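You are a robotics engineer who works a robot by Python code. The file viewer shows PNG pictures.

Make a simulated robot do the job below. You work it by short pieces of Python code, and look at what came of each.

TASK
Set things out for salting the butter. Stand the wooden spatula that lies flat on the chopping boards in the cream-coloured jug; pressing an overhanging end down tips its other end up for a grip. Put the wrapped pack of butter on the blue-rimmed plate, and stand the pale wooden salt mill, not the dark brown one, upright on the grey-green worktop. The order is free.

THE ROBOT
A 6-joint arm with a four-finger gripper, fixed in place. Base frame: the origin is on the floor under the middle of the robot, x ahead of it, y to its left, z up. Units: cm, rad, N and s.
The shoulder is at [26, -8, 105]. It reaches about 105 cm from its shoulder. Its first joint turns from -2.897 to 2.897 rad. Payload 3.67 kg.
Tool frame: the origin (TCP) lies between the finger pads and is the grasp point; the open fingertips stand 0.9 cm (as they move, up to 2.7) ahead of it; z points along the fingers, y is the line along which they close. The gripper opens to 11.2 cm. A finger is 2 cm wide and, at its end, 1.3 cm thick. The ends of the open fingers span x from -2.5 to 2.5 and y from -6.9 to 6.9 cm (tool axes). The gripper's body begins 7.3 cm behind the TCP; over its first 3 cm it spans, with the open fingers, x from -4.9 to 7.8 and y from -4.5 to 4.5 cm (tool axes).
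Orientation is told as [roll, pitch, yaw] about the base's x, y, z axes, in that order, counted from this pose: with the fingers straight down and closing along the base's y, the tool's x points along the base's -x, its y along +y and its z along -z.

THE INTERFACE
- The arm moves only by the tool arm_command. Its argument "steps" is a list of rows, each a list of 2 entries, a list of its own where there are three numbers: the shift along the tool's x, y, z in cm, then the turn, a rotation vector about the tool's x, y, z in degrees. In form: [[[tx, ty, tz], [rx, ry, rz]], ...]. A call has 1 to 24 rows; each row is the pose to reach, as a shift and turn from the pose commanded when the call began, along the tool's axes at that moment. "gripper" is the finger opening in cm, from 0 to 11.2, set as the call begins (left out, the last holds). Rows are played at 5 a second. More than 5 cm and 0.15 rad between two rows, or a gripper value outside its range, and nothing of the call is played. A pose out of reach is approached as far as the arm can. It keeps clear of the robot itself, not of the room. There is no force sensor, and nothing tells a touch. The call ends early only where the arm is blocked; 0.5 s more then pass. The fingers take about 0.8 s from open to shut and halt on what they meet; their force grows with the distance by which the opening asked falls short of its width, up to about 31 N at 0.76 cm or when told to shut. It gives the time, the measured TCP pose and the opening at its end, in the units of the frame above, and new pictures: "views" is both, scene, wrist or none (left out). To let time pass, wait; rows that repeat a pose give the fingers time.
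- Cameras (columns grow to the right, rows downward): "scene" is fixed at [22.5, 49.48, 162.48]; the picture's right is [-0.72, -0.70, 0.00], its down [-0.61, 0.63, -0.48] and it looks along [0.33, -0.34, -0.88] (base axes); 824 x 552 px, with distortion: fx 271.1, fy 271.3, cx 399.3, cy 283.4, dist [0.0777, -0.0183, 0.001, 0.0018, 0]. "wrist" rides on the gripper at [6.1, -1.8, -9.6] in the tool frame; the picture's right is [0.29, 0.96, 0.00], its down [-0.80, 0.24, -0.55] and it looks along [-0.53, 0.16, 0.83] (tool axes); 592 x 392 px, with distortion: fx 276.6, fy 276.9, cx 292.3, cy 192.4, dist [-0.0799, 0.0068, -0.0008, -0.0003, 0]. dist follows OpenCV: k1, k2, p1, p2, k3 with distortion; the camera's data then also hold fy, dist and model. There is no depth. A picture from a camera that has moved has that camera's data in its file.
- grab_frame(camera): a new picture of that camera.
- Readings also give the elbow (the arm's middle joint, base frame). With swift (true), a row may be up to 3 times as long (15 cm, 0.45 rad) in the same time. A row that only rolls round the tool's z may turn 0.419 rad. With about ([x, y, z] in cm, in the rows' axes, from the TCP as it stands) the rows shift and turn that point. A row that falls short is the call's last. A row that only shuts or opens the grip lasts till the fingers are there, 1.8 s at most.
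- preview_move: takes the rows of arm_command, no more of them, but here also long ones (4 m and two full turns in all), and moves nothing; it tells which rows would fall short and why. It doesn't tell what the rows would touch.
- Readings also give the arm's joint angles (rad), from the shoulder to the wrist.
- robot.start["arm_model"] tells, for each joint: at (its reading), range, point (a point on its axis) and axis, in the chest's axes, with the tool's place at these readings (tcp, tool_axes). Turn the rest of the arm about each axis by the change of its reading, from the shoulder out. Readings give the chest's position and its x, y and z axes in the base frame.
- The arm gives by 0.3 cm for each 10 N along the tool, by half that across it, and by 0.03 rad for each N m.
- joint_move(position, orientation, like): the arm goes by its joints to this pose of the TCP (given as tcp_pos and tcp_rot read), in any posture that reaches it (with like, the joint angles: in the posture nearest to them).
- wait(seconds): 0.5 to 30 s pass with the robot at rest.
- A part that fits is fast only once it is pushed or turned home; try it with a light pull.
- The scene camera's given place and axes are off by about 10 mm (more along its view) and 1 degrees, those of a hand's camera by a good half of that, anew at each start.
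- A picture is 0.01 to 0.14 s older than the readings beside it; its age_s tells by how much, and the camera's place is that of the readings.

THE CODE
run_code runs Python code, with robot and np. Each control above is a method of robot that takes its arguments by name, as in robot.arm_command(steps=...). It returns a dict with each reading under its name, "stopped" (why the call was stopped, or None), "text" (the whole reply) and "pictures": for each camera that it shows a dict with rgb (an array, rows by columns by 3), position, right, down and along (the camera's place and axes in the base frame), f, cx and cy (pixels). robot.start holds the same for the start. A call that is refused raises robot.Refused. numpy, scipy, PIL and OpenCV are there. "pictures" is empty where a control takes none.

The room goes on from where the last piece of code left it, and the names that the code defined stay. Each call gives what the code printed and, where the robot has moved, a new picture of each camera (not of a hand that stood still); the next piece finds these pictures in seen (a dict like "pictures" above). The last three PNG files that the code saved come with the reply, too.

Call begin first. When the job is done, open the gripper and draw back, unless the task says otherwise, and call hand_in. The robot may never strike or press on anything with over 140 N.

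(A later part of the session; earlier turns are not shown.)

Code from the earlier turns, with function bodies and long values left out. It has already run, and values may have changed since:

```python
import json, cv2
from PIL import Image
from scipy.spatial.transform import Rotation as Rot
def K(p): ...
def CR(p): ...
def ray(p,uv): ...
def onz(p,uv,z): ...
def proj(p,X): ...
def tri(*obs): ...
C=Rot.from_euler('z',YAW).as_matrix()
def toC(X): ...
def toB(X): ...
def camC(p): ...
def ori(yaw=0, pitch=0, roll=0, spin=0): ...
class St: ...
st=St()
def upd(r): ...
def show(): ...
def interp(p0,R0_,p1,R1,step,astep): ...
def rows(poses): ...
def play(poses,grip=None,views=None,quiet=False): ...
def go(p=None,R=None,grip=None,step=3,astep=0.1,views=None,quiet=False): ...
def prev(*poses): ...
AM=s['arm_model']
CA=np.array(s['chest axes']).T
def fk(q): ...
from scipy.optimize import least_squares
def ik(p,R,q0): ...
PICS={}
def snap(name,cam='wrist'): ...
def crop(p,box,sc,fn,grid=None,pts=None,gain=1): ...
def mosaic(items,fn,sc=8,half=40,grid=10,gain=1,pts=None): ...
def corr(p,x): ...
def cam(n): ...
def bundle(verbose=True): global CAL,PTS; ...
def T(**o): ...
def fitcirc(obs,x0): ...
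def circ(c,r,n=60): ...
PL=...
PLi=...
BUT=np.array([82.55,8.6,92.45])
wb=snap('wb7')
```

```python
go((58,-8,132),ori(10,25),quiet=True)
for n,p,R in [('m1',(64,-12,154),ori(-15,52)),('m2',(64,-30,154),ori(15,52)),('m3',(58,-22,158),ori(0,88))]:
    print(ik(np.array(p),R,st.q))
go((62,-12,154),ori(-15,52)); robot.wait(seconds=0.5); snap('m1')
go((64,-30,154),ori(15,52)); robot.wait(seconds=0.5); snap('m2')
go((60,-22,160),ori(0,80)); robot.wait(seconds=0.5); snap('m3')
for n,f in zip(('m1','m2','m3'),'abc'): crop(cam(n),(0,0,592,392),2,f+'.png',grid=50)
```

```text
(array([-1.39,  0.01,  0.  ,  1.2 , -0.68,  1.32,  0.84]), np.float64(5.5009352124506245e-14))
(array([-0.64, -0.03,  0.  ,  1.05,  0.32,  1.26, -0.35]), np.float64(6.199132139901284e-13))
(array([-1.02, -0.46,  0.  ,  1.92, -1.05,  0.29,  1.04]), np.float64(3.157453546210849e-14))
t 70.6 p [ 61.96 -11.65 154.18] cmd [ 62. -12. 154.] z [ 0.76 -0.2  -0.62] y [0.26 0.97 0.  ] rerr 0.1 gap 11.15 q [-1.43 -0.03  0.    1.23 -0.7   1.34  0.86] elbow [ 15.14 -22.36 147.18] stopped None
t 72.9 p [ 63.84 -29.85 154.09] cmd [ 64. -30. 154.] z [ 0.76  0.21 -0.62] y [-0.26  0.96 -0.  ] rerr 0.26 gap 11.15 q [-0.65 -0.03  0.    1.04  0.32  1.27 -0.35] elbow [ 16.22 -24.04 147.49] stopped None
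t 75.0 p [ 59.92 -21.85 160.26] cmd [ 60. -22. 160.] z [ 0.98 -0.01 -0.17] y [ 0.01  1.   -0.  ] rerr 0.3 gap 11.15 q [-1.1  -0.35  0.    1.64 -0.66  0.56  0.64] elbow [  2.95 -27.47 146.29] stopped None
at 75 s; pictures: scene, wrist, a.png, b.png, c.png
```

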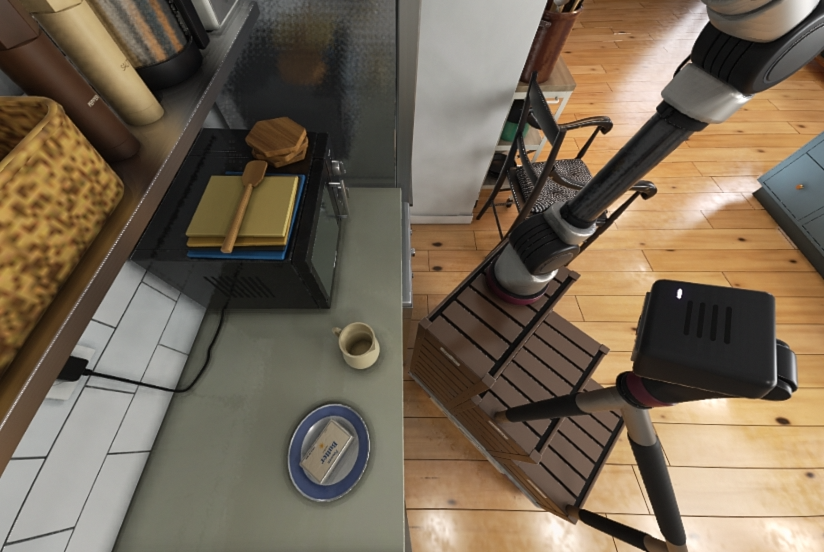

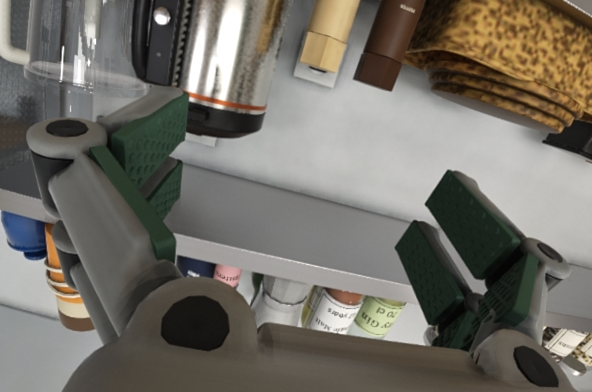

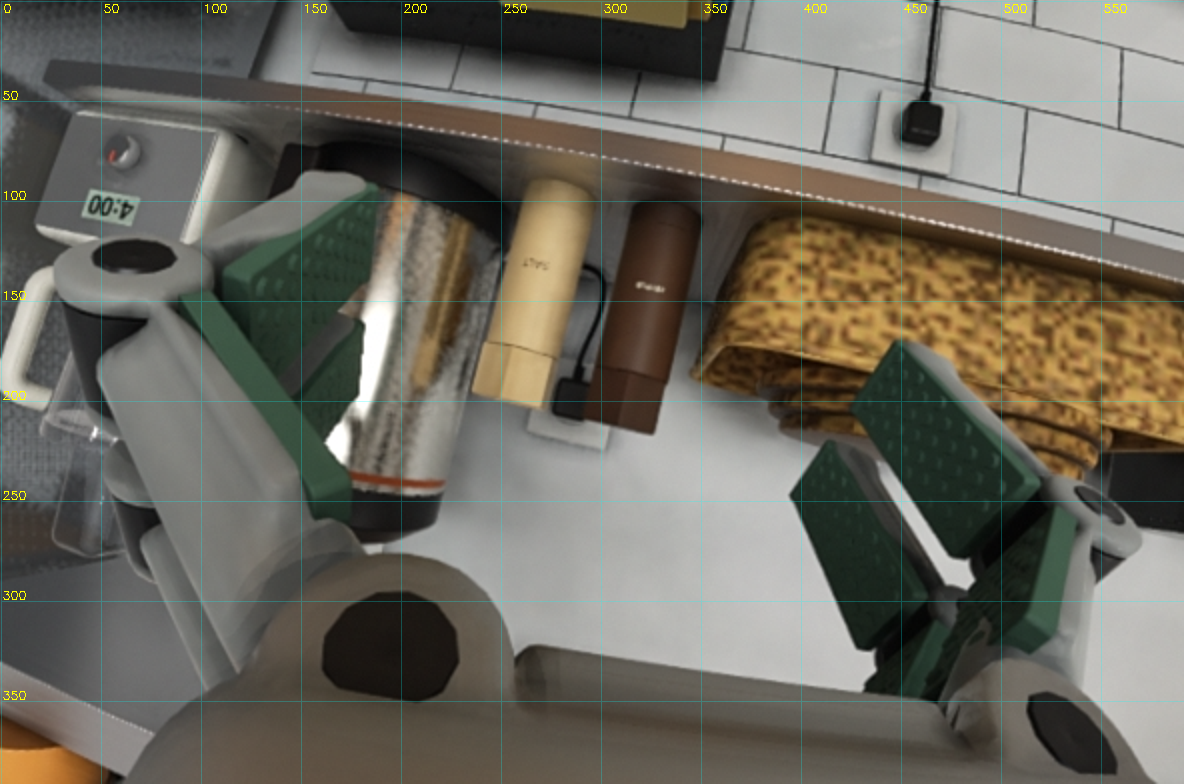

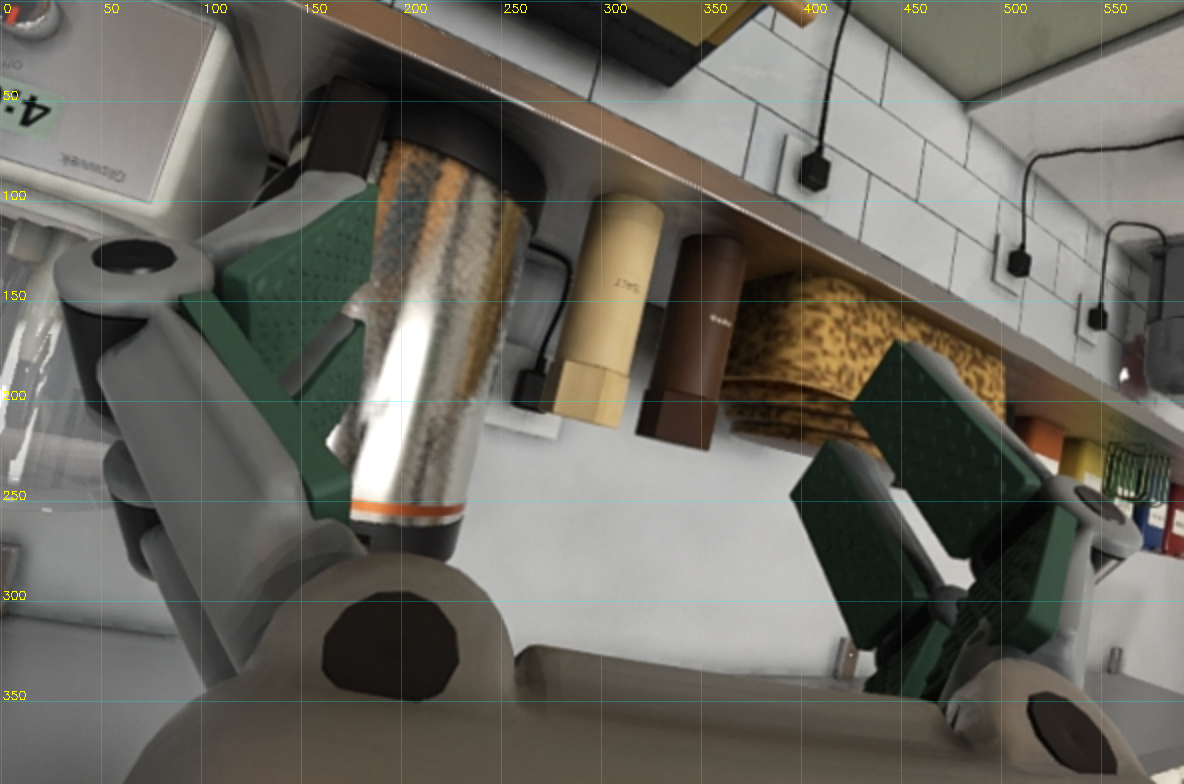

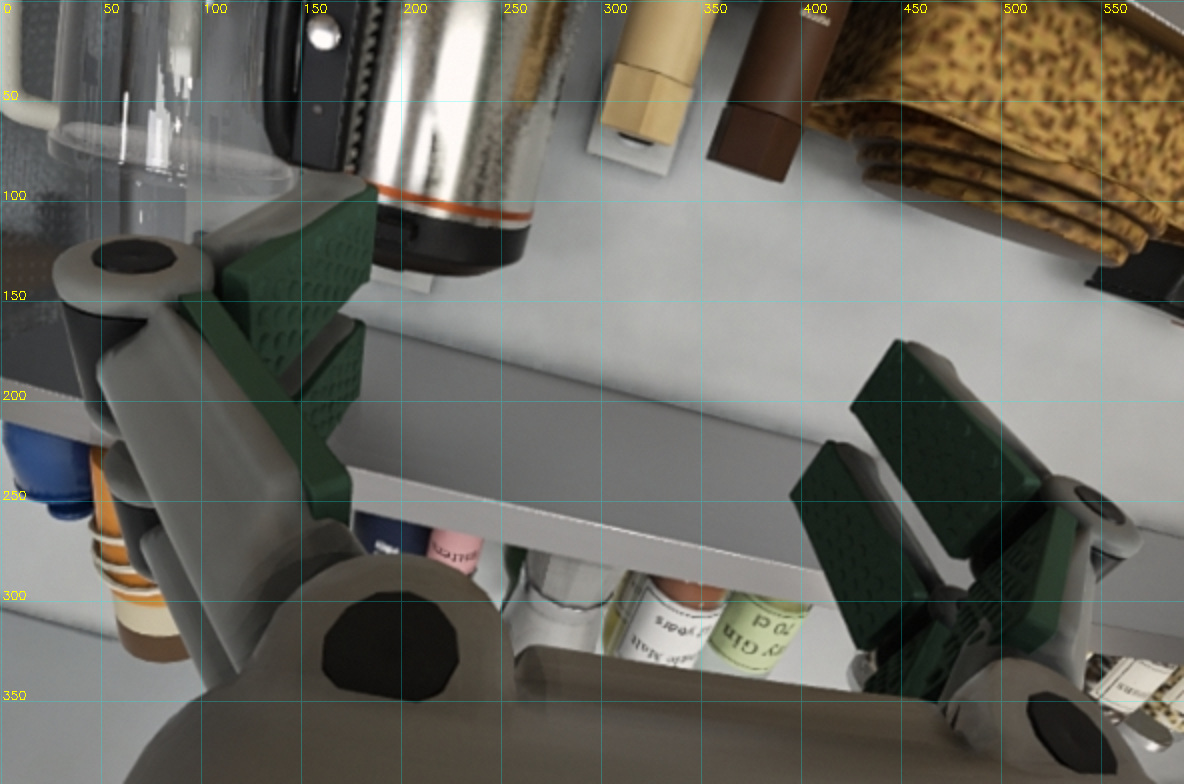

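```python
crop(cam('m1'),(200,60,380,230),6,'a.png',grid=10,gain=1.2); crop(cam('m2'),(220,70,400,240),6,'b.png',grid=10,gain=1.2); crop(cam('s0'),(0,0,220,180),5,'c.png',grid=10,gain=1.2)
```

```text
at 75 s; pictures: a.png, b.png, c.png
```

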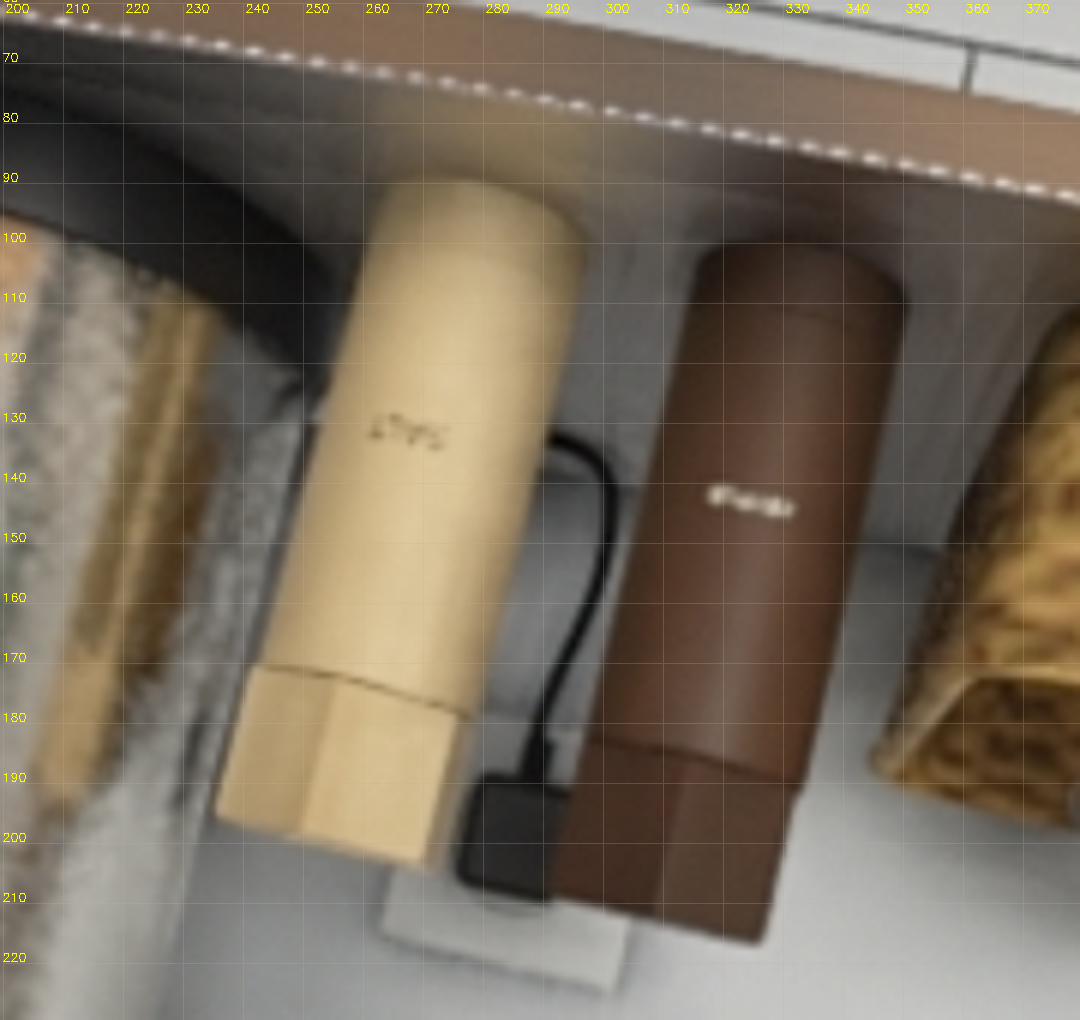

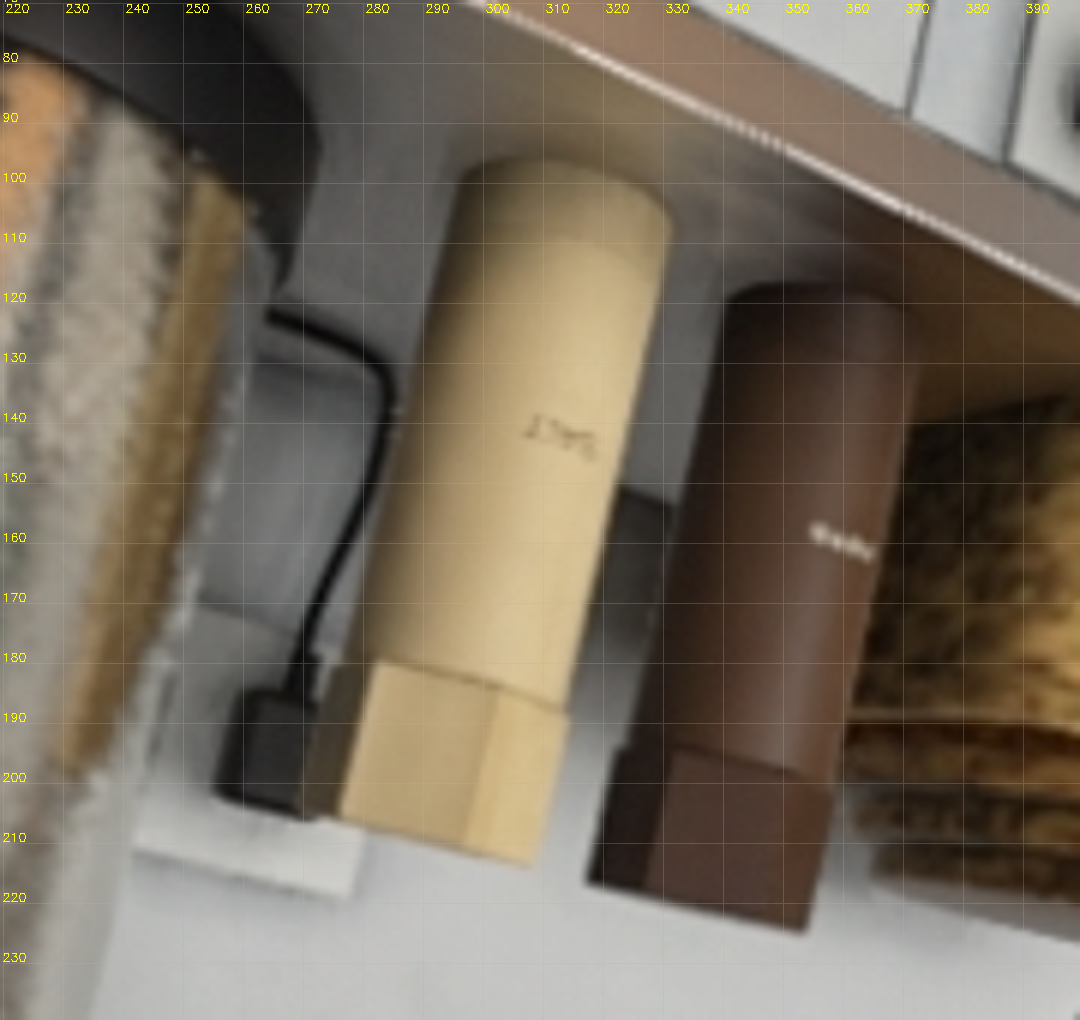

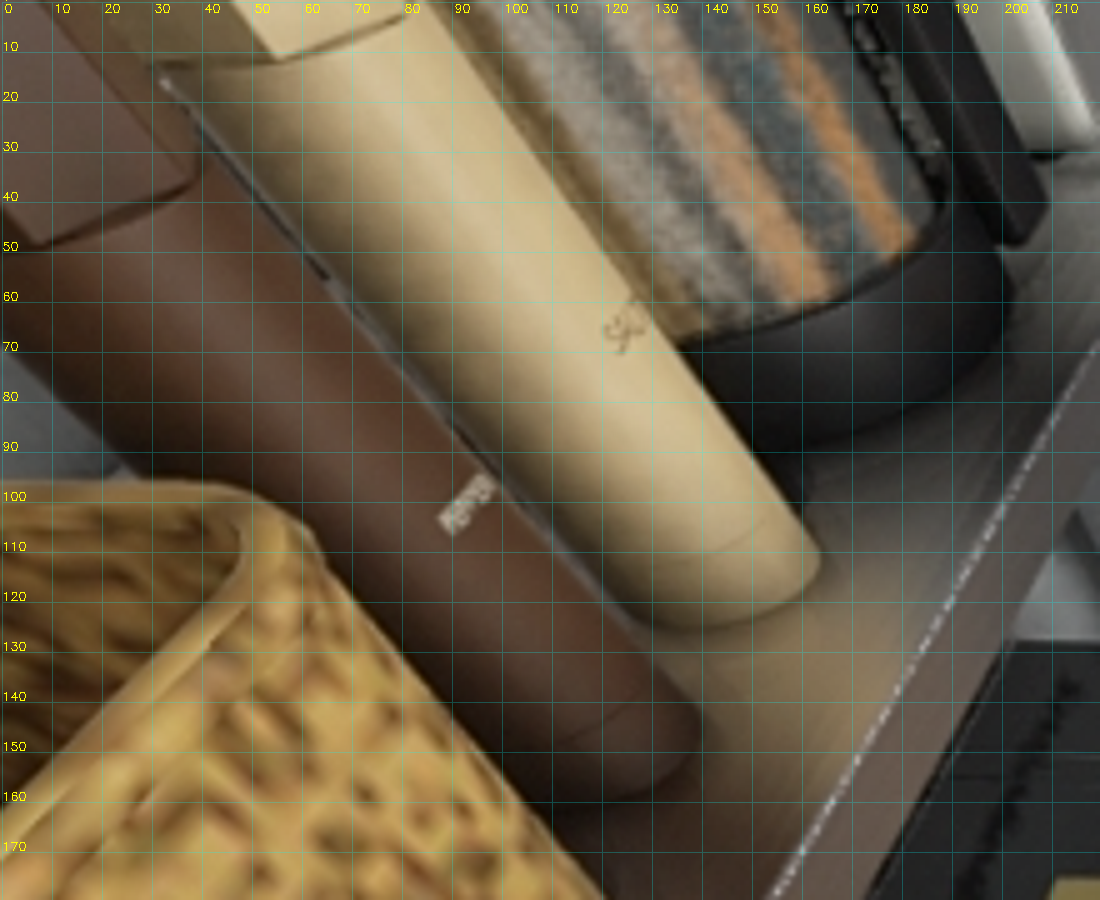

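```python
def rdist(n,uv,c):
    o,d=ray(cam(n),uv); dd=d[:2]/np.linalg.norm(d[:2]); v=np.array(c[:2])-o[:2]
    t=(v@dd)/np.linalg.norm(d[:2]); return dd[0]*v[1]-dd[1]*v[0], o[2]+t*d[2]
def fitcyl(obs,x0):
    r=least_squares(lambda x:[abs(rdist(n,uv,x)[0])-x[2] for n,l in obs.items() for uv in l],x0); return r.x,r.fun
SALT,e=fitcyl(dict(m1=[(261,100),(244,166),(296.5,105),(279,173)],m2=[(295,102),(278,174),(331,110),(314.5,183)],s0=[(90,2),(160,104),(40,21),(122,119)]),[87,-20,2.5]);print(SALT,e)
PEP,e=fitcyl(dict(m1=[(315,106),(298,178),(350.5,112),(334,187)],m2=[(339.5,122),(324.5,190),(373,126),(358.5,196)]),[87,-12,2.5]);print(PEP,e)
print('hex low',T(m1=(255,172.3),m2=(282.5,179.5)),T(m1=(275.5,178.5),m2=(302.5,183.7),s0=(82,2.5)),'top',T(m1=(249.7,199.5),m2=(276,206)),T(m1=(269,203.7),m2=(297,211)))
print('SALT txt',T(m1=(267.5,131.5),m2=(313,142.3),s0=(124.5,65.5)))
def fitline(obs,x0):
    # line along c at (a,z)
    def f(x):
        out=[]
        for n,l in obs.items():
            for uv in l:
                o,d=ray(cam(n),uv); dd=d[[0,2]]/np.linalg.norm(d[[0,2]]); t=(x[0]-o[0])/d[0]; c=o[1]+t*d[1]
                v=np.array([x[0]+x[2]*(c+20),x[1]])-o[[0,2]]; out.append(dd[0]*v[1]-dd[1]*v[0])
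        return out+[x[2]*5]
    r=least_squares(f,x0);return r.x,r.fun
print('shelf top edge',fitline(dict(m1=[(210,63.7),(290,76),(375,91)],m2=[(300,70.5),(395,117.5)],s0=[(155,178),(218,69)],w2=[(230,126),(290,144)]),[82,138,0]))
print('shelf low edge',fitline(dict(m1=[(300,63.5),(375,77.5)],m2=[(345,75),(395,101)],s0=[(173,178),(215,102)],w2=[(230,111),(300,131)]),[82,136,0]))
print(fitcirc(dict(m1=[(265,92),(277,89.5),(290,93),(296,99)],m2=[(298,97.5),(310,96),(324,100),(331,106)],s0=[(163.5,112),(158,120),(145,125.5),(130,124.5)]),[87,-20,138,2.5]))
for n,l in dict(m1=[(252,110),(240,160),(232,200),(222,243)],m2=[(272,95),(262,125),(247,178),(232,252),(175,250)],m3=[(289,5),(275,50),(265,108)],w2=[(238,152),(214,268)]).items():
    print(n,[np.round(rdist(n,uv,(92,-31)),1) for uv in l])
for uv in [(180,235),(400,283)]:
    o,d=ray(cam('m3'),uv);print(o+d*(82-o[0])/d[0])
```

```text
[ 87.61 -20.02   2.56] [-0.07 -0.11  0.01 -0.1   0.07 -0.04 -0.03  0.01  0.22 -0.05 -0.04  0.14]
[ 87.81 -12.28   2.53] [ 0.   -0.   -0.   -0.    0.02 -0.02 -0.01  0.01]
hex low (array([ 89.27, -21.26, 150.28]), array([0.09, 0.09])) (array([ 85.21, -18.93, 150.77]), array([1.53, 1.01, 0.91])) top (array([ 89.62, -21.13, 154.17]), array([0.02, 0.02])) (array([ 88.98, -18.11, 154.14]), array([0.02, 0.02]))
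SALT txt (array([ 85.23, -19.91, 145.02]), array([0.04, 0.1 , 0.13]))
shelf top edge (array([ 81.05, 139.09,  -0.01]), array([-0.02,  0.04,  0.07, -0.08, -0.17,  0.09,  0.03,  0.1 , -0.06, -0.07]))
shelf low edge (array([ 80.98, 137.19,  -0.  ]), array([-0.06, -0.1 , -0.  ,  0.06,  0.07,  0.  ,  0.02,  0.02, -0.01]))
(array([ 87.82, -19.83, 138.91,   2.45]), np.float64(0.07880024867063078))
m1 [array([ -5.7, 139.4]), array([ -5.9, 148.1]), array([ -6.2, 154.8]), array([ -6.4, 161.9])]
m2 [array([ -5.8, 139. ]), array([ -5.5, 143.6]), array([ -5.3, 151.4]), array([ -5.8, 161.6]), array([  1.5, 162.9])]
m3 [array([ -5.5, 147.8]), array([ -5.2, 153.7]), array([ -5.8, 161.8])]
w2 [array([ -5.4, 141.8]), array([ -6.1, 162.6])]
[ 82.   -32.15 180.  ]
[ 82.     1.92 180.16]
at 75 s; pictures: none, as the robot has not moved
```

```python
go((56,-18,142),ori(0,50),quiet=True)
go((62,-2,138),ori(0,60),grip=6.2); robot.wait(seconds=0.5); h1=snap('sh1','scene'); h1['q']=st.q.copy()
def toolpts(p,P): return np.array(P,float)@p['tR'].T+p['tp']
P=[[x,4.5,z] for x in(-4.9,0,7.8) for z in(-7.3,-10.3)]+[[x,3.1,2.2] for x in(-2.5,2.5)]+[[0,0,0],[6.1,-1.8,-9.6]]
crop(cam(h1),(200,60,600,360),3,'a.png',grid=20,pts=np.r_[toolpts(h1,P),fk(st.q)[0]],gain=1.3)
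```

```text
t 78.9 p [ 62.03  -1.76 137.86] cmd [ 62.  -2. 138.] z [ 0.86 -0.01 -0.5 ] y [ 0.    1.   -0.01] rerr 0.47 gap 6.19 q [-1.54 -0.16  0.    1.93 -1.02  0.79  1.3 ] elbow [ 11.11 -25.84 147.58] stopped None
at 79 s; pictures: scene, wrist, a.png
```

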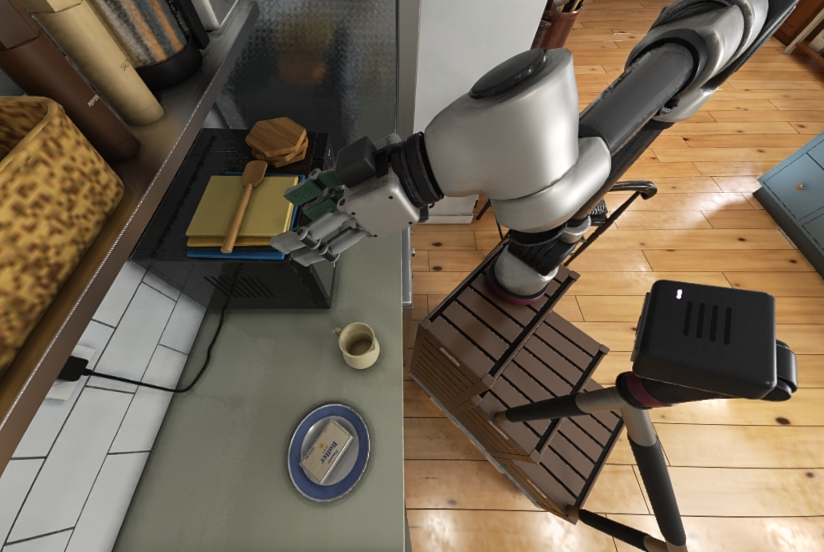

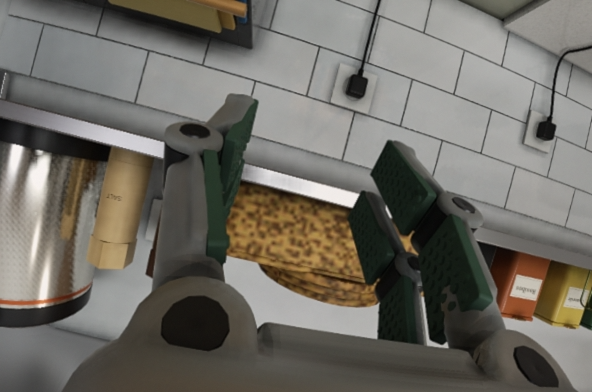

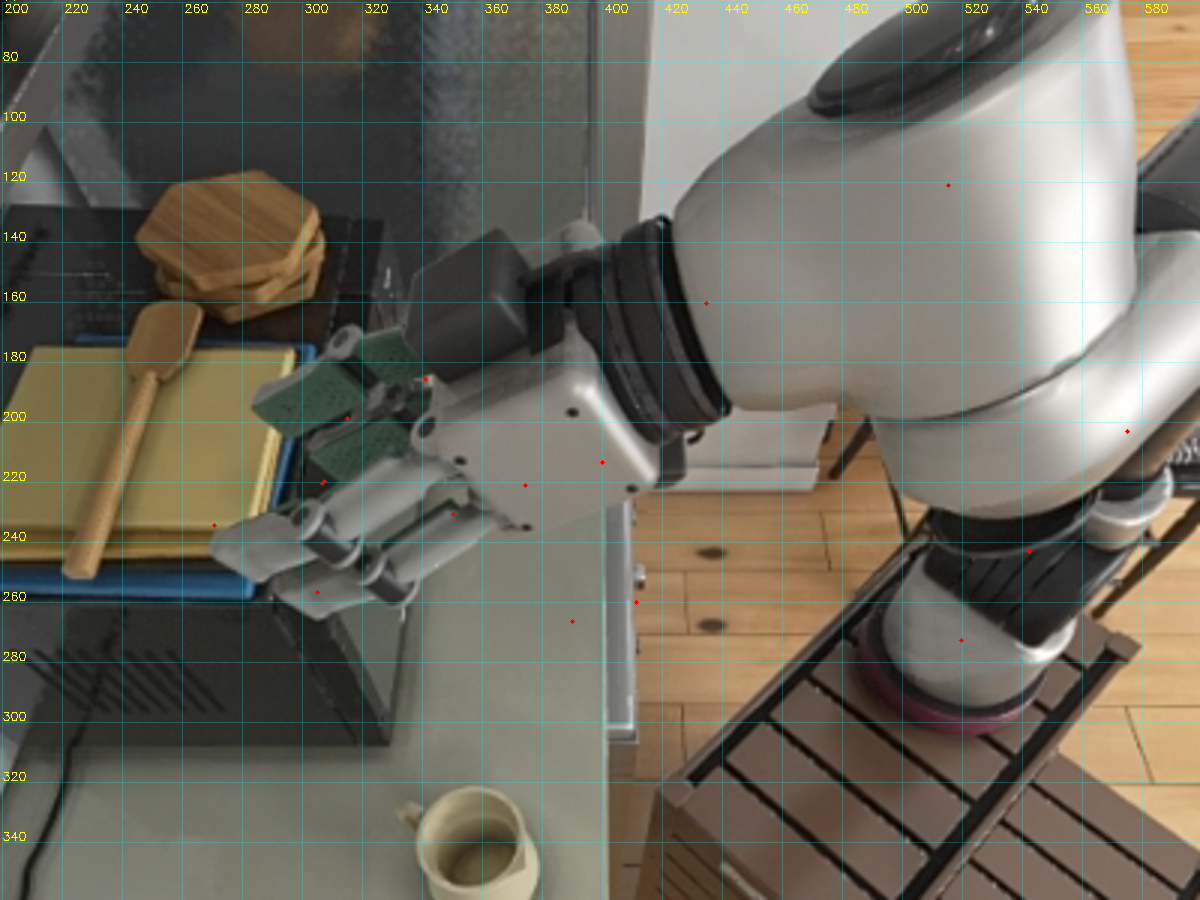

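```python
go((62,2,140),ori(-10,70,0,55)); robot.wait(seconds=0.5); h2=snap('sh2','scene'); h2['q']=st.q.copy()
go((62,2,140),ori(-10,70,0,-35)); robot.wait(seconds=0.5); h3=snap('sh3','scene'); h3['q']=st.q.copy()
def toolcam(p):
    q=cam(p); R=p['tR']; q=dict(q); q['position']=(q['position']-p['tp'])@R
    for k in('right','down','along'): q[k]=q[k]@R
    return q
def ortho(p,plane,val,fn,sc=40,lim=((-20,5),(-12,12))):
    # picture rectified on a tool plane; columns z, rows x (plane 'y') or y (plane 'x')
    q=toolcam(p); zz,ww=np.meshgrid(np.arange(lim[0][0],lim[0][1],1/sc),np.arange(lim[1][0],lim[1][1],1/sc))
    X=np.stack([ww,0*ww+val,zz] if plane=='y' else [0*ww+val,ww,zz],-1).reshape(-1,3)
    uv=proj(q,X).reshape(zz.shape+(2,)).astype(np.float32)
    im=cv2.remap((255*(p['rgb']/255.)**(1/1.4)).astype(np.uint8),uv[...,0],uv[...,1],cv2.INTER_CUBIC); ov=im.copy()
    for z in range(lim[0][0],lim[0][1]):
        u=int((z-lim[0][0])*sc); cv2.line(ov,(u,0),(u,im.shape[0]),(0,255,255),1)
    for w in range(lim[1][0],lim[1][1]):
        v=int((w-lim[1][0])*sc); cv2.line(ov,(0,v),(im.shape[1],v),(0,255,255),1)
    im=cv2.addWeighted(im,.75,ov,.25,0)
    for z in range(lim[0][0],lim[0][1]): cv2.putText(im,str(z),(int((z-lim[0][0])*sc)+2,12),0,.4,(255,255,0),1)
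    for w in range(lim[1][0],lim[1][1]): cv2.putText(im,str(w),(2,int((w-lim[1][0])*sc)-2),0,.4,(255,255,0),1)
    Image.fromarray(im).save(fn); print('cam in tool',q['position'])
ortho(h2,'y',1.5,'a.png'); ortho(h3,'x',-2.5,'b.png')
```

```text
t 82.0 p [ 61.95   2.21 140.14] cmd [ 62.   2. 140.] z [ 0.92 -0.16 -0.35] y [0.38 0.51 0.77] rerr 0.35 gap 6.19 q [-1.66 -0.07  0.    1.89 -1.31  1.01  2.62] elbow [ 13.87 -22.91 147.52] stopped None
t 86.1 p [ 61.97   2.32 140.03] cmd [ 62.   2. 140.] z [ 0.92 -0.16 -0.35] y [-0.06  0.84 -0.54] rerr 0.5 gap 6.19 q [-1.66 -0.07  0.    1.9  -1.31  1.01  1.04] elbow [ 13.96 -23.28 147.68] stopped None
cam in tool [  4.02  23.3  -21.56]
cam in tool [-23.36   3.74 -21.59]
at 87 s; pictures: scene, wrist, a.png, b.png
```

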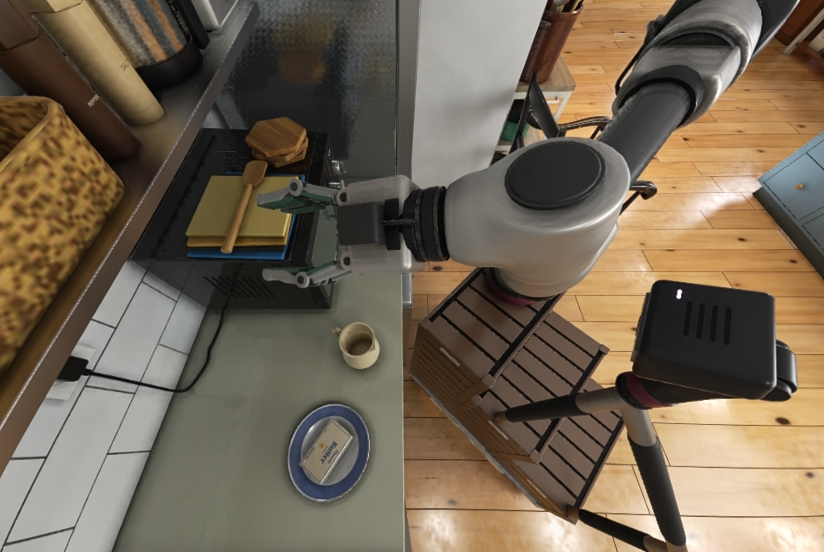

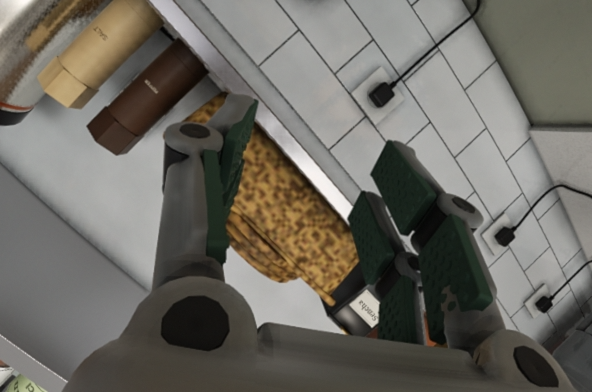

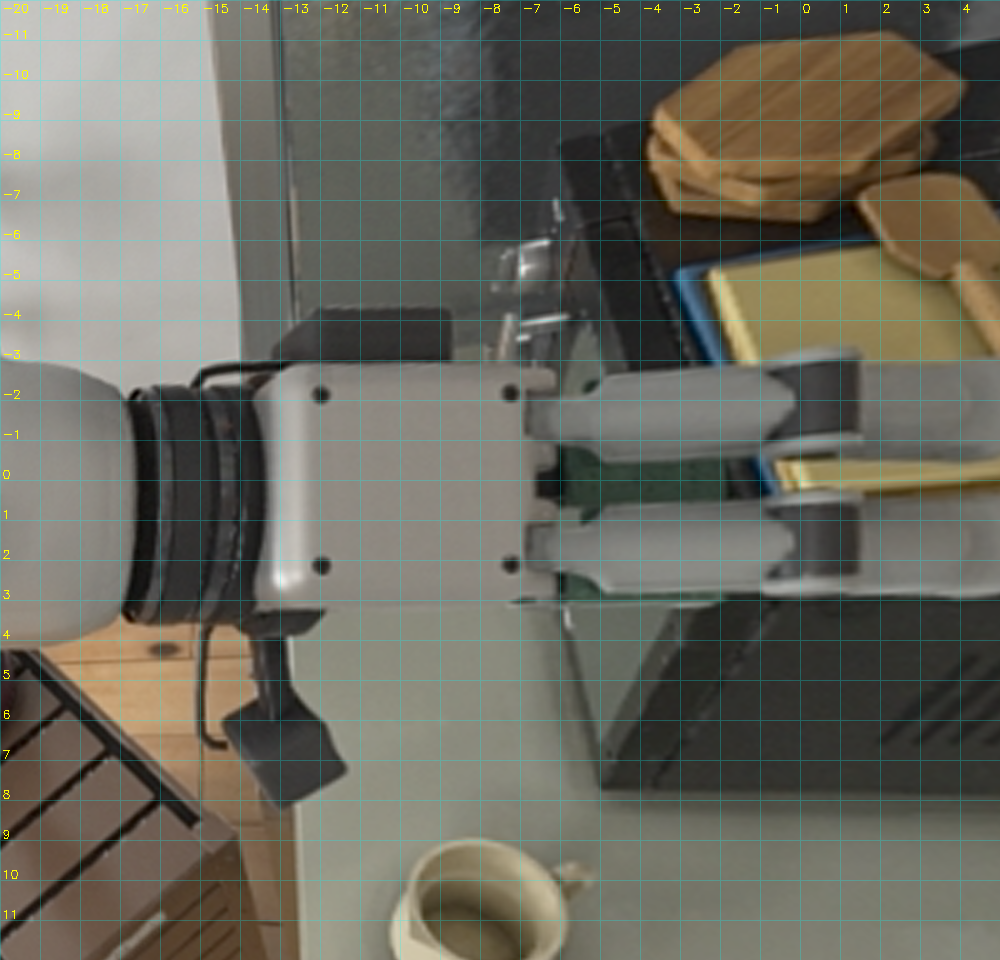

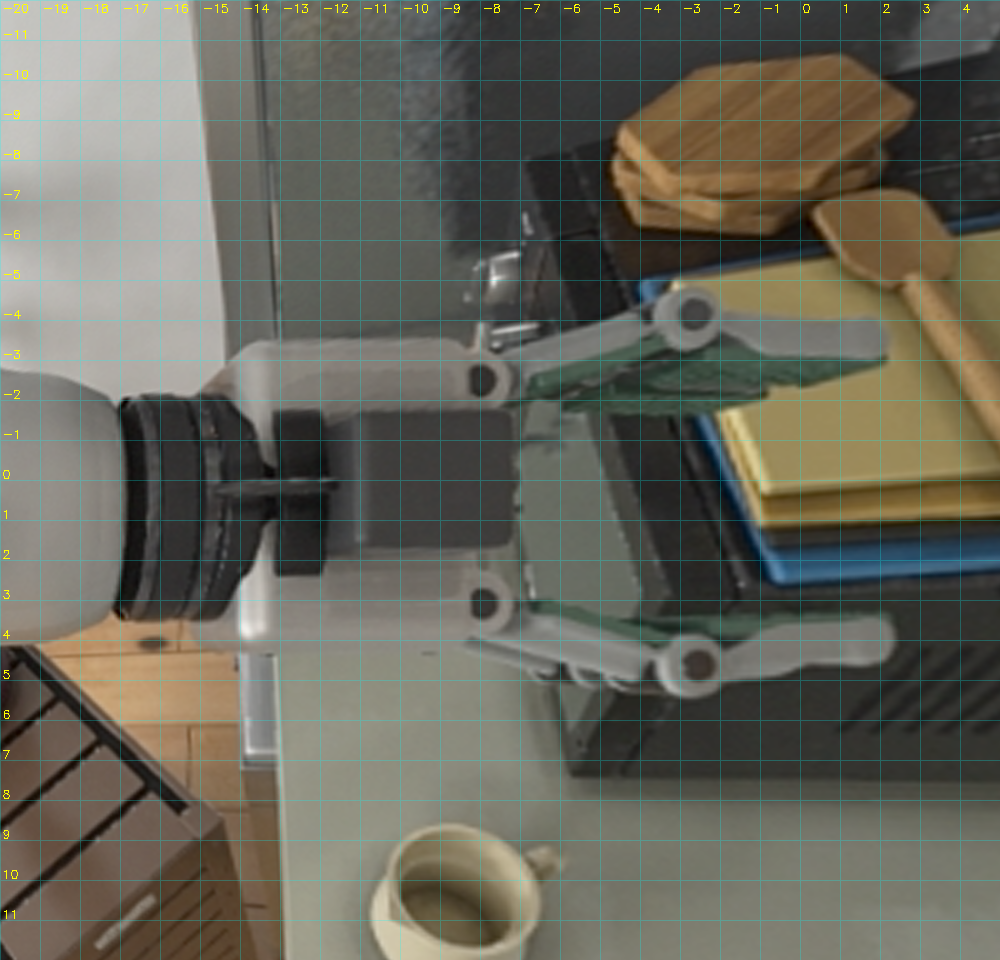

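```python
def spheres(q,gap=6.):
    P,Tm=fk(q); f=(P[4]-P[3]); 
    # forearm axis
    ax=np.array(AM['axis'],float); pts=np.array(AM['point'],float)
    Rr=np.eye(3)
    for i in (0,1,3): Rr=Rr@Rot.from_rotvec(ax[i]/np.linalg.norm(ax[i])*(q[i]-AM['at'][i])).as_matrix()
    fa=C.T@CA@Rr@ax[4]; F=P[4]+fa*((P[5]-P[4])@fa); n=(F-P[5]); n/=np.linalg.norm(n)
    S=[]
    for t in np.linspace(0,1,6): S.append((P[1]+(P[3]-P[1])*t,5.5,'upper'))
    S.append((P[3],9,'elbow')); S.append((P[4],6.5,'elbow2'))
    for t in np.linspace(0,1,8): S.append((P[4]+(F-P[4])*t,4.8,'fore'))
    for t in (-1.5,2,5,8.5): S.append((P[5]+n*t,6,'wrist'))
    for z in(-19,-16): S.append((P[-1]+Tm@[0,0,z],4.2,'flange'))
    for z in(-12,-9):
        for y in(-2,2): S.append((P[-1]+Tm@[0,y,z],3.6,'body'))
    S.append((P[-1]+Tm@[6.8,-1.9,-11],2.3,'cam')); S.append((P[-1]+Tm@[-3,0,-10.3],2.1,'box'))
    return S
def dbox(p,lo,hi): d=np.maximum(np.array(lo)-p,p-np.array(hi)); return np.linalg.norm(np.maximum(d,0))+min(d.max(),0)
def dcyl(p,c,r,z0,z1): d=np.array([np.linalg.norm(p[:2]-c)-r,max(z0-p[2],p[2]-z1)]); return np.linalg.norm(np.maximum(d,0))+min(d.max(),0)
OB=dict(top=lambda p:dbox(p,(50,-63,0),(106,44,89)),top2=lambda p:dbox(p,(47,43,0),(106,150,92.5)),wall=lambda p:106-p[0],mw=lambda p:dbox(p,(70.5,-57,89),(106,-10.7,115.4)),mwh=lambda p:dbox(p,(66,-57,92),(71,-40,113)),
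 boards=lambda p:dbox(p,(74,-35,115),(95,-12,119.2)),coast=lambda p:dcyl(p,(80,-43),6.5,115,121),shelf=lambda p:dbox(p,(81,-62,137.1),(106,100,139.1)),things=lambda p:dbox(p,(84,-62,139),(106,60,165)),shelf2=lambda p:dbox(p,(81,-62,180),(106,100,200)),
 fridge=lambda p:dbox(p,(45,-130,0),(106,-62.5,185)),jug=lambda p:dcyl(p,(61.3,1.0),6,89,101.7),plate=lambda p:dcyl(p,(66,23.1),9.1,89,90.7),butter=lambda p:dcyl(p,(66,23.1),5.8,89,93.7),
 head=lambda p:dbox(p,(10,3,60),(29,22,140)),scam=lambda p:np.linalg.norm(p-[50.7,19.7,164])-6)
def clear(q,skip=()):
    return min(((round(f(c)-r,1),n,k) for c,r,n in spheres(q) for k,f in OB.items() if k not in skip and not (k=='head' and n=='upper')))
def follow(way,q0,p0=None,R0_=None,skip=(),verbose=True):
    q=q0.copy(); P,Tm=fk(q); p0=P[-1] if p0 is None else p0; R0_=Tm if R0_ is None else R0_; worst=[]
    for p,R in way:
        p=np.array(p,float); cl=[];em=0;dq=0;m5=9
        for pp,RR in interp(p0,R0_,p,R,3,0.1):
            q2,e=ik(pp,RR,q); dq=max(dq,np.abs(q2-q).max()); q=q2; em=max(em,e); cl.append(clear(q,skip)); m5=min(m5,abs(q[5]))
        if verbose: print(p,'q',q,'err %.2f dq %.2f min|q5| %.2f'%(em,dq,m5),'worst',min(cl),'end',cl[-1])
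        worst.append((min(cl),em,dq)); p0,R0_=p,R
    return q,worst
S=spheres(h1['q']); im=h1['rgb'].copy(); pc=cam(h1)
for c,r,n in S:
    d=c-pc['position']; d/=np.linalg.norm(d); e1=np.cross(d,[0,0,1]);e1/=np.linalg.norm(e1);e2=np.cross(d,e1); t=np.linspace(0,6.28,40)
    X=c+r*(np.outer(np.cos(t),e1)+np.outer(np.sin(t),e2)); Y=(X-pc['position'])@CR(pc)
    if (Y[:,2]>0).all() and (np.abs(Y[:,:2]/Y[:,2:])<1.8).all(): cv2.polylines(im,[proj(pc,X).astype(np.int32)],True,(255,0,0),1)
Image.fromarray(im).save('a.png')
RS=ori(0,70)
qs,_=follow([((62,-15,148),RS),((76,-20,151),RS),((87,-20,147.5),RS),((87,-20,149.5),RS),((70,-20,150),RS)],st.q)
for yaw,tp in [(0,(88,24)),(20,(88,28)),(70,(84,26)),(80,(84,28)),(60,(84,24))]:
    print(yaw,tp); R=ori(yaw,70)
    follow([((66,-10,140),ori(yaw*.7,70)),((70,14,132),R),((tp[0]-4,tp[1],118),R),((tp[0],tp[1],108),R),((tp[0],tp[1],97.4),R)],qs)
```

```text
[ 62. -15. 148.] q [-1.25 -0.32  0.    1.89 -0.89  0.59  0.98] err 0.00 dq 0.12 min|q5| 0.59 worst (np.float64(2.2), 'wrist', 'head') end (np.float64(12.3), 'wrist', 'head')
[ 76. -20. 151.] q [-1.02 -0.    0.    1.45 -0.47  0.53  0.5 ] err 0.00 dq 0.09 min|q5| 0.51 worst (np.float64(12.9), 'body', 'things') end (np.float64(12.9), 'body', 'things')
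[ 87.  -20.  147.5] q [-0.97  0.26  0.    1.2  -0.4   0.49  0.42] err 0.00 dq 0.07 min|q5| 0.49 worst (np.float64(1.9), 'body', 'things') end (np.float64(1.9), 'body', 'things')
[ 87.  -20.  149.5] q [-0.97  0.28  0.    1.11 -0.36  0.56  0.38] err 0.00 dq 0.09 min|q5| 0.56 worst (np.float64(1.9), 'body', 'things') end (np.float64(1.9), 'body', 'things')
[ 70. -20. 150.] q [-1.05 -0.15  0.    1.65 -0.56  0.51  0.6 ] err 0.00 dq 0.12 min|q5| 0.50 worst (np.float64(4.7), 'body', 'things') end (np.float64(18.9), 'body', 'things')
0 (88, 24)
[ 66. -10. 140.] q [-1.25 -0.22  0.    2.05 -1.3   0.47  1.44] err 0.00 dq 0.18 min|q5| 0.45 worst (np.float64(10.9), 'wrist', 'head') end (np.float64(10.9), 'wrist', 'head')
[ 70.  14. 132.] q [-1.61  0.21  0.    1.79 -1.5   0.78  1.83] err 0.00 dq 0.09 min|q5| 0.51 worst (np.float64(1.6), 'fore', 'head') end (np.float64(1.6), 'fore', 'head')
[ 84.  24. 118.] q [-1.55  0.69  0.    1.39 -1.62  0.72  1.96] err 0.00 dq 0.07 min|q5| 0.72 worst (np.float64(-0.8), 'elbow', 'head') end (np.float64(-0.8), 'elbow', 'head')
[ 88.  24. 108.] q [-1.49  0.85  0.    1.35 -1.8   0.69  2.16] err 0.00 dq 0.06 min|q5| 0.69 worst (np.float64(-0.3), 'elbow', 'head') end (np.float64(2.0), 'elbow', 'head')
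[88.  24.  97.4] q [-1.47  0.98  0.    1.38 -2.    0.73  2.4 ] err 0.00 dq 0.07 min|q5| 0.69 worst (np.float64(0.4), 'wrist', 'butter') end (np.float64(0.4), 'wrist', 'butter')
20 (88, 28)
[ 66. -10. 140.] q [-1.18 -0.25  0.    2.03 -0.83  0.21  0.88] err 0.00 dq 0.10 min|q5| 0.21 worst (np.float64(12.3), 'wrist', 'head') end (np.float64(12.3), 'wrist', 'head')
[ 70.  14. 132.] q [-1.43  0.11  0.    1.91 -1.84  0.3   1.96] err 0.00 dq 0.24 min|q5| 0.18 worst (np.float64(6.8), 'fore', 'head') end (np.float64(6.8), 'fore', 'head')
[ 84.  28. 118.] q [-1.45  0.66  0.    1.44 -2.03  0.35  2.17] err 0.00 dq 0.07 min|q5| 0.31 worst (np.float64(1.9), 'elbow', 'head') end (np.float64(1.9), 'elbow', 'head')
[ 88.  28. 108.] q [-1.39  0.83  0.    1.36 -2.36  0.36  2.48] err 0.00 dq 0.10 min|q5| 0.35 worst (np.float64(2.5), 'elbow', 'head') end (np.float64(4.8), 'elbow', 'head')
[88.  28.  97.4] q [-1.38  0.96  0.    1.37 -2.58  0.46  2.72] err 0.00 dq 0.08 min|q5| 0.38 worst (np.float64(1.8), 'wrist', 'jug') end (np.float64(1.8), 'wrist', 'jug')
70 (84, 26)
[ 66. -10. 140.] q [-0.79 -0.08  0.    1.58  1.07  0.93 -1.2 ] err 0.00 dq 0.28 min|q5| 0.44 worst (np.float64(15.9), 'body', 'shelf') end (np.float64(15.9), 'body', 'shelf')
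[ 70.  14. 132.] q [-1.16  0.26  0.    1.38  1.17  0.86 -1.35] err 0.00 dq 0.05 min|q5| 0.85 worst (np.float64(8.6), 'body', 'shelf') end (np.float64(8.6), 'body', 'shelf')
[ 80.  26. 118.] q [-1.26  0.67  0.    1.09  1.26  0.72 -1.46] err 0.00 dq 0.07 min|q5| 0.72 worst (np.float64(3.0), 'wrist', 'shelf') end (np.float64(3.0), 'wrist', 'shelf')
[ 84.  26. 108.] q [-1.22  0.85  0.    1.02  1.38  0.73 -1.64] err 0.00 dq 0.05 min|q5| 0.72 worst (np.float64(3.0), 'wrist', 'shelf') end (np.float64(7.4), 'wrist', 'shelf')
[84.  26.  97.4] q [-1.2   0.98  0.    1.06  1.57  0.73 -1.9 ] err 0.00 dq 0.07 min|q5| 0.73 worst (np.float64(3.3), 'wrist', 'jug') end (np.float64(3.3), 'wrist', 'jug')
80 (84, 28)
[ 66. -10. 140.] q [-0.73 -0.02  0.    1.52  1.13  1.08 -1.28] err 0.00 dq 0.29 min|q5| 0.45 worst (np.float64(14.9), 'body', 'shelf') end (np.float64(14.9), 'body', 'shelf')
[ 70.  14. 132.] q [-1.11  0.34  0.    1.26  1.19  1.08 -1.41] err 0.00 dq 0.05 min|q5| 1.05 worst (np.float64(7.1), 'body', 'shelf') end (np.float64(7.1), 'body', 'shelf')
[ 80.  28. 118.] q [-1.25  0.78  0.    0.89  1.21  0.92 -1.43] err 0.00 dq 0.07 min|q5| 0.92 worst (np.float64(0.3), 'wrist', 'shelf') end (np.float64(0.3), 'wrist', 'shelf')
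[ 84.  28. 108.] q [-1.22  0.96  0.    0.8   1.28  0.92 -1.55] err 0.00 dq 0.05 min|q5| 0.92 worst (np.float64(1.0), 'wrist', 'shelf') end (np.float64(7.0), 'wrist', 'shelf')
[84.  28.  97.4] q [-1.21  1.08  0.    0.85  1.4   0.9  -1.76] err 0.00 dq 0.06 min|q5| 0.90 worst (np.float64(3.5), 'cam', 'top') end (np.float64(3.5), 'cam', 'top')
60 (84, 24)
[ 66. -10. 140.] q [-0.85 -0.13  0.    1.64  0.98  0.76 -1.08] err 0.00 dq 0.27 min|q5| 0.43 worst (np.float64(16.7), 'body', 'shelf') end (np.float64(16.7), 'body', 'shelf')
[ 70.  14. 132.] q [-1.22  0.2   0.    1.47  1.1   0.63 -1.24] err 0.00 dq 0.05 min|q5| 0.63 worst (np.float64(10.0), 'body', 'shelf') end (np.float64(10.0), 'body', 'shelf')
[ 80.  24. 118.] q [-1.28  0.59  0.    1.23  1.31  0.53 -1.47] err 0.00 dq 0.06 min|q5| 0.53 worst (np.float64(5.8), 'wrist', 'shelf') end (np.float64(5.8), 'wrist', 'shelf')
[ 84.  24. 108.] q [-1.23  0.77  0.    1.18  1.51  0.55 -1.73] err 0.00 dq 0.07 min|q5| 0.53 worst (np.float64(5.3), 'wrist', 'shelf') end (np.float64(8.2), 'wrist', 'jug')
[84.  24.  97.4] q [-1.2   0.91  0.    1.22  1.78  0.59 -2.06] err 0.00 dq 0.09 min|q5| 0.56 worst (np.float64(-0.1), 'wrist', 'jug') end (np.float64(-0.1), 'wrist', 'jug')
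at 87 s; pictures: a.png
```

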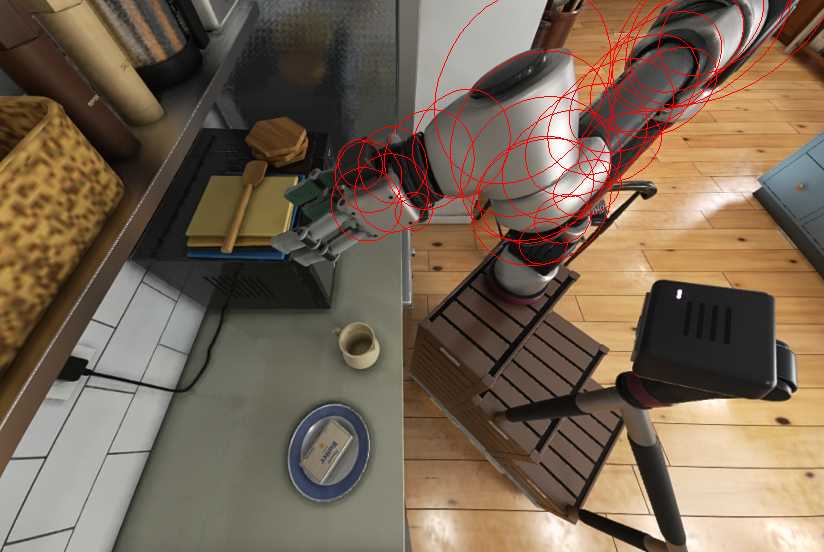

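```python
go((64,-10,145),ori(-5,70,0,-10),quiet=True)
go((68,-20.1,152),RS,grip=6.3,quiet=True)
MG=np.array([86.9,-20.15,147.7])
go(MG-RS[:,2]*9,RS,step=2); robot.wait(seconds=1); upd(robot.wait(seconds=0.5)); m4=snap('m4')
MP=np.r_[circ([87.7,-20,139],2.5),circ([87.7,-20,150.3],2.5),circ([87.8,-12.3,139],2.5),circ([87.8,-12.3,150.3],2.5)]
crop(cam(m4),(150,0,500,300),3,'a.png',grid=20,pts=MP)
```

```text
t 91.4 p [ 78.4  -19.99 150.78] cmd [ 78.44 -20.15 150.78] z [ 0.94 -0.   -0.34] y [ 0.  1. -0.] rerr 0.24 gap 6.23 q [-1.01  0.06  0.    1.38 -0.45  0.54  0.47] elbow [ 19.15 -22.07 147.08] stopped None
at 93 s; pictures: scene, wrist, a.png
```

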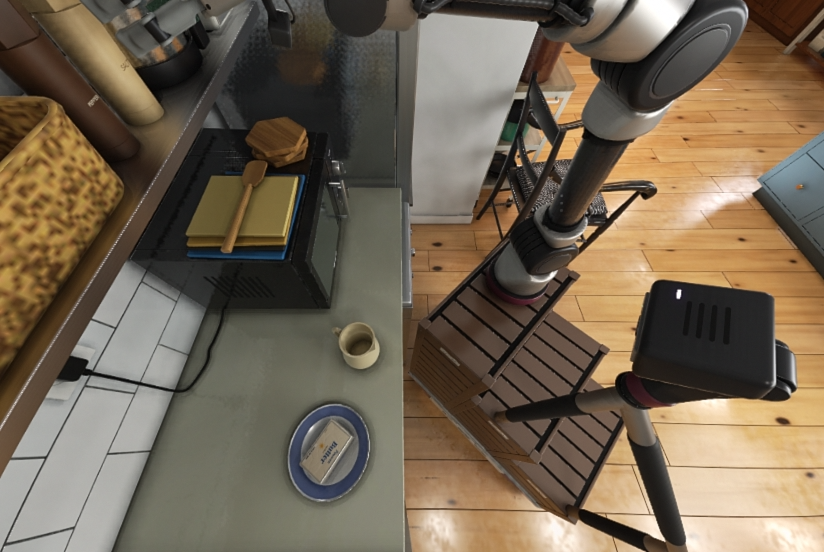

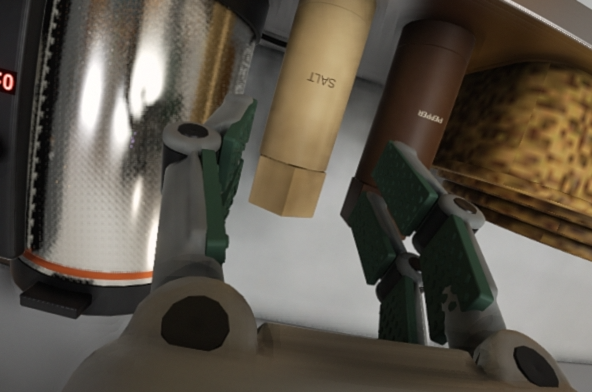

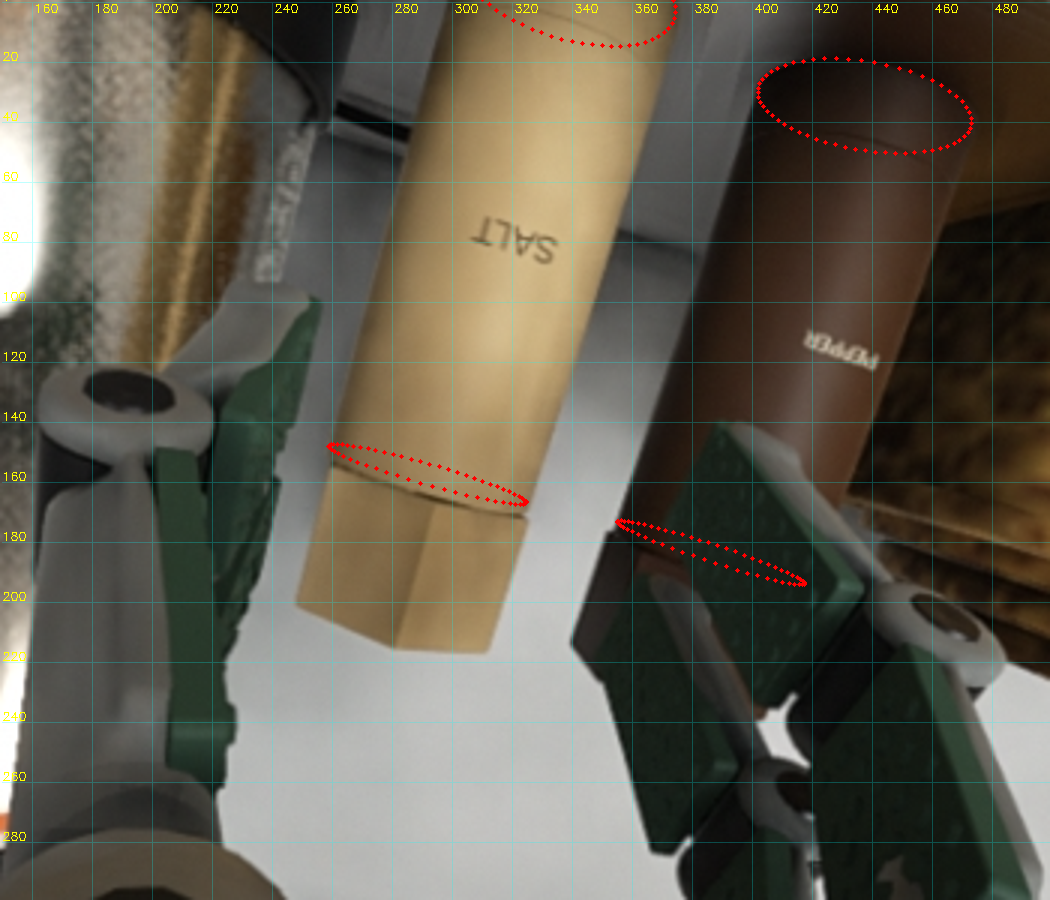

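```python
KET,e=fitcyl(dict(m1=[(240,160),(232,200)],m2=[(262,125),(247,178)],m3=[(289,5),(275,50)],m4=[(255,42),(242,92)],sh1=[(97,205),(91,270)],s0=[(187,38),(168,5)]),[92,-31,6]);print(KET,e)
print(fitcyl(dict(m1=[(261,100),(244,166),(296.5,105),(279,173)],m2=[(295,102),(278,174),(331,110),(314.5,183)],m4=[(298,0),(261,148),(373,10),(326,165)]),[87,-20,2.5]))
MG=np.array([86.9,-20.22,147.7])
go(MG-RS[:,2]*4,RS,step=1.2); robot.wait(seconds=0.7); upd(robot.wait(seconds=0.5)); m5=snap('m5')
crop(cam(m5),(100,0,560,340),2,'a.png',grid=20,pts=MP); show()
```

```text
[111.69 -43.61  18.66] [-6.92 -6.39  3.91  3.67 -1.11 -1.57 -2.21 -2.31  0.55 13.01 -0.2  -0.43]
(array([ 87.68, -19.99,   2.51]), array([ 0.02, -0.02,  0.02, -0.09,  0.12,  0.01,  0.02,  0.06,  0.  , -0.15, -0.02,  0.01]))
t 94.3 p [ 83.13 -19.88 149.05] cmd [ 83.14 -20.22 149.07] z [ 0.94 -0.   -0.34] y [ 0.  1. -0.] rerr 0.23 gap 6.23 q [-0.99  0.16  0.    1.29 -0.43  0.52  0.45] elbow [ 23.63 -21.48 146.18] stopped None
t 95.5 p [ 83.13 -19.88 149.05] cmd [ 83.14 -20.22 149.07] z [ 0.94 -0.   -0.34] y [ 0.  1. -0.] rerr 0.25 gap 6.23 q [-0.99  0.16  0.    1.29 -0.43  0.51  0.45] elbow [ 23.63 -21.48 146.18] stopped None
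at 96 s; pictures: scene, wrist, a.png
```

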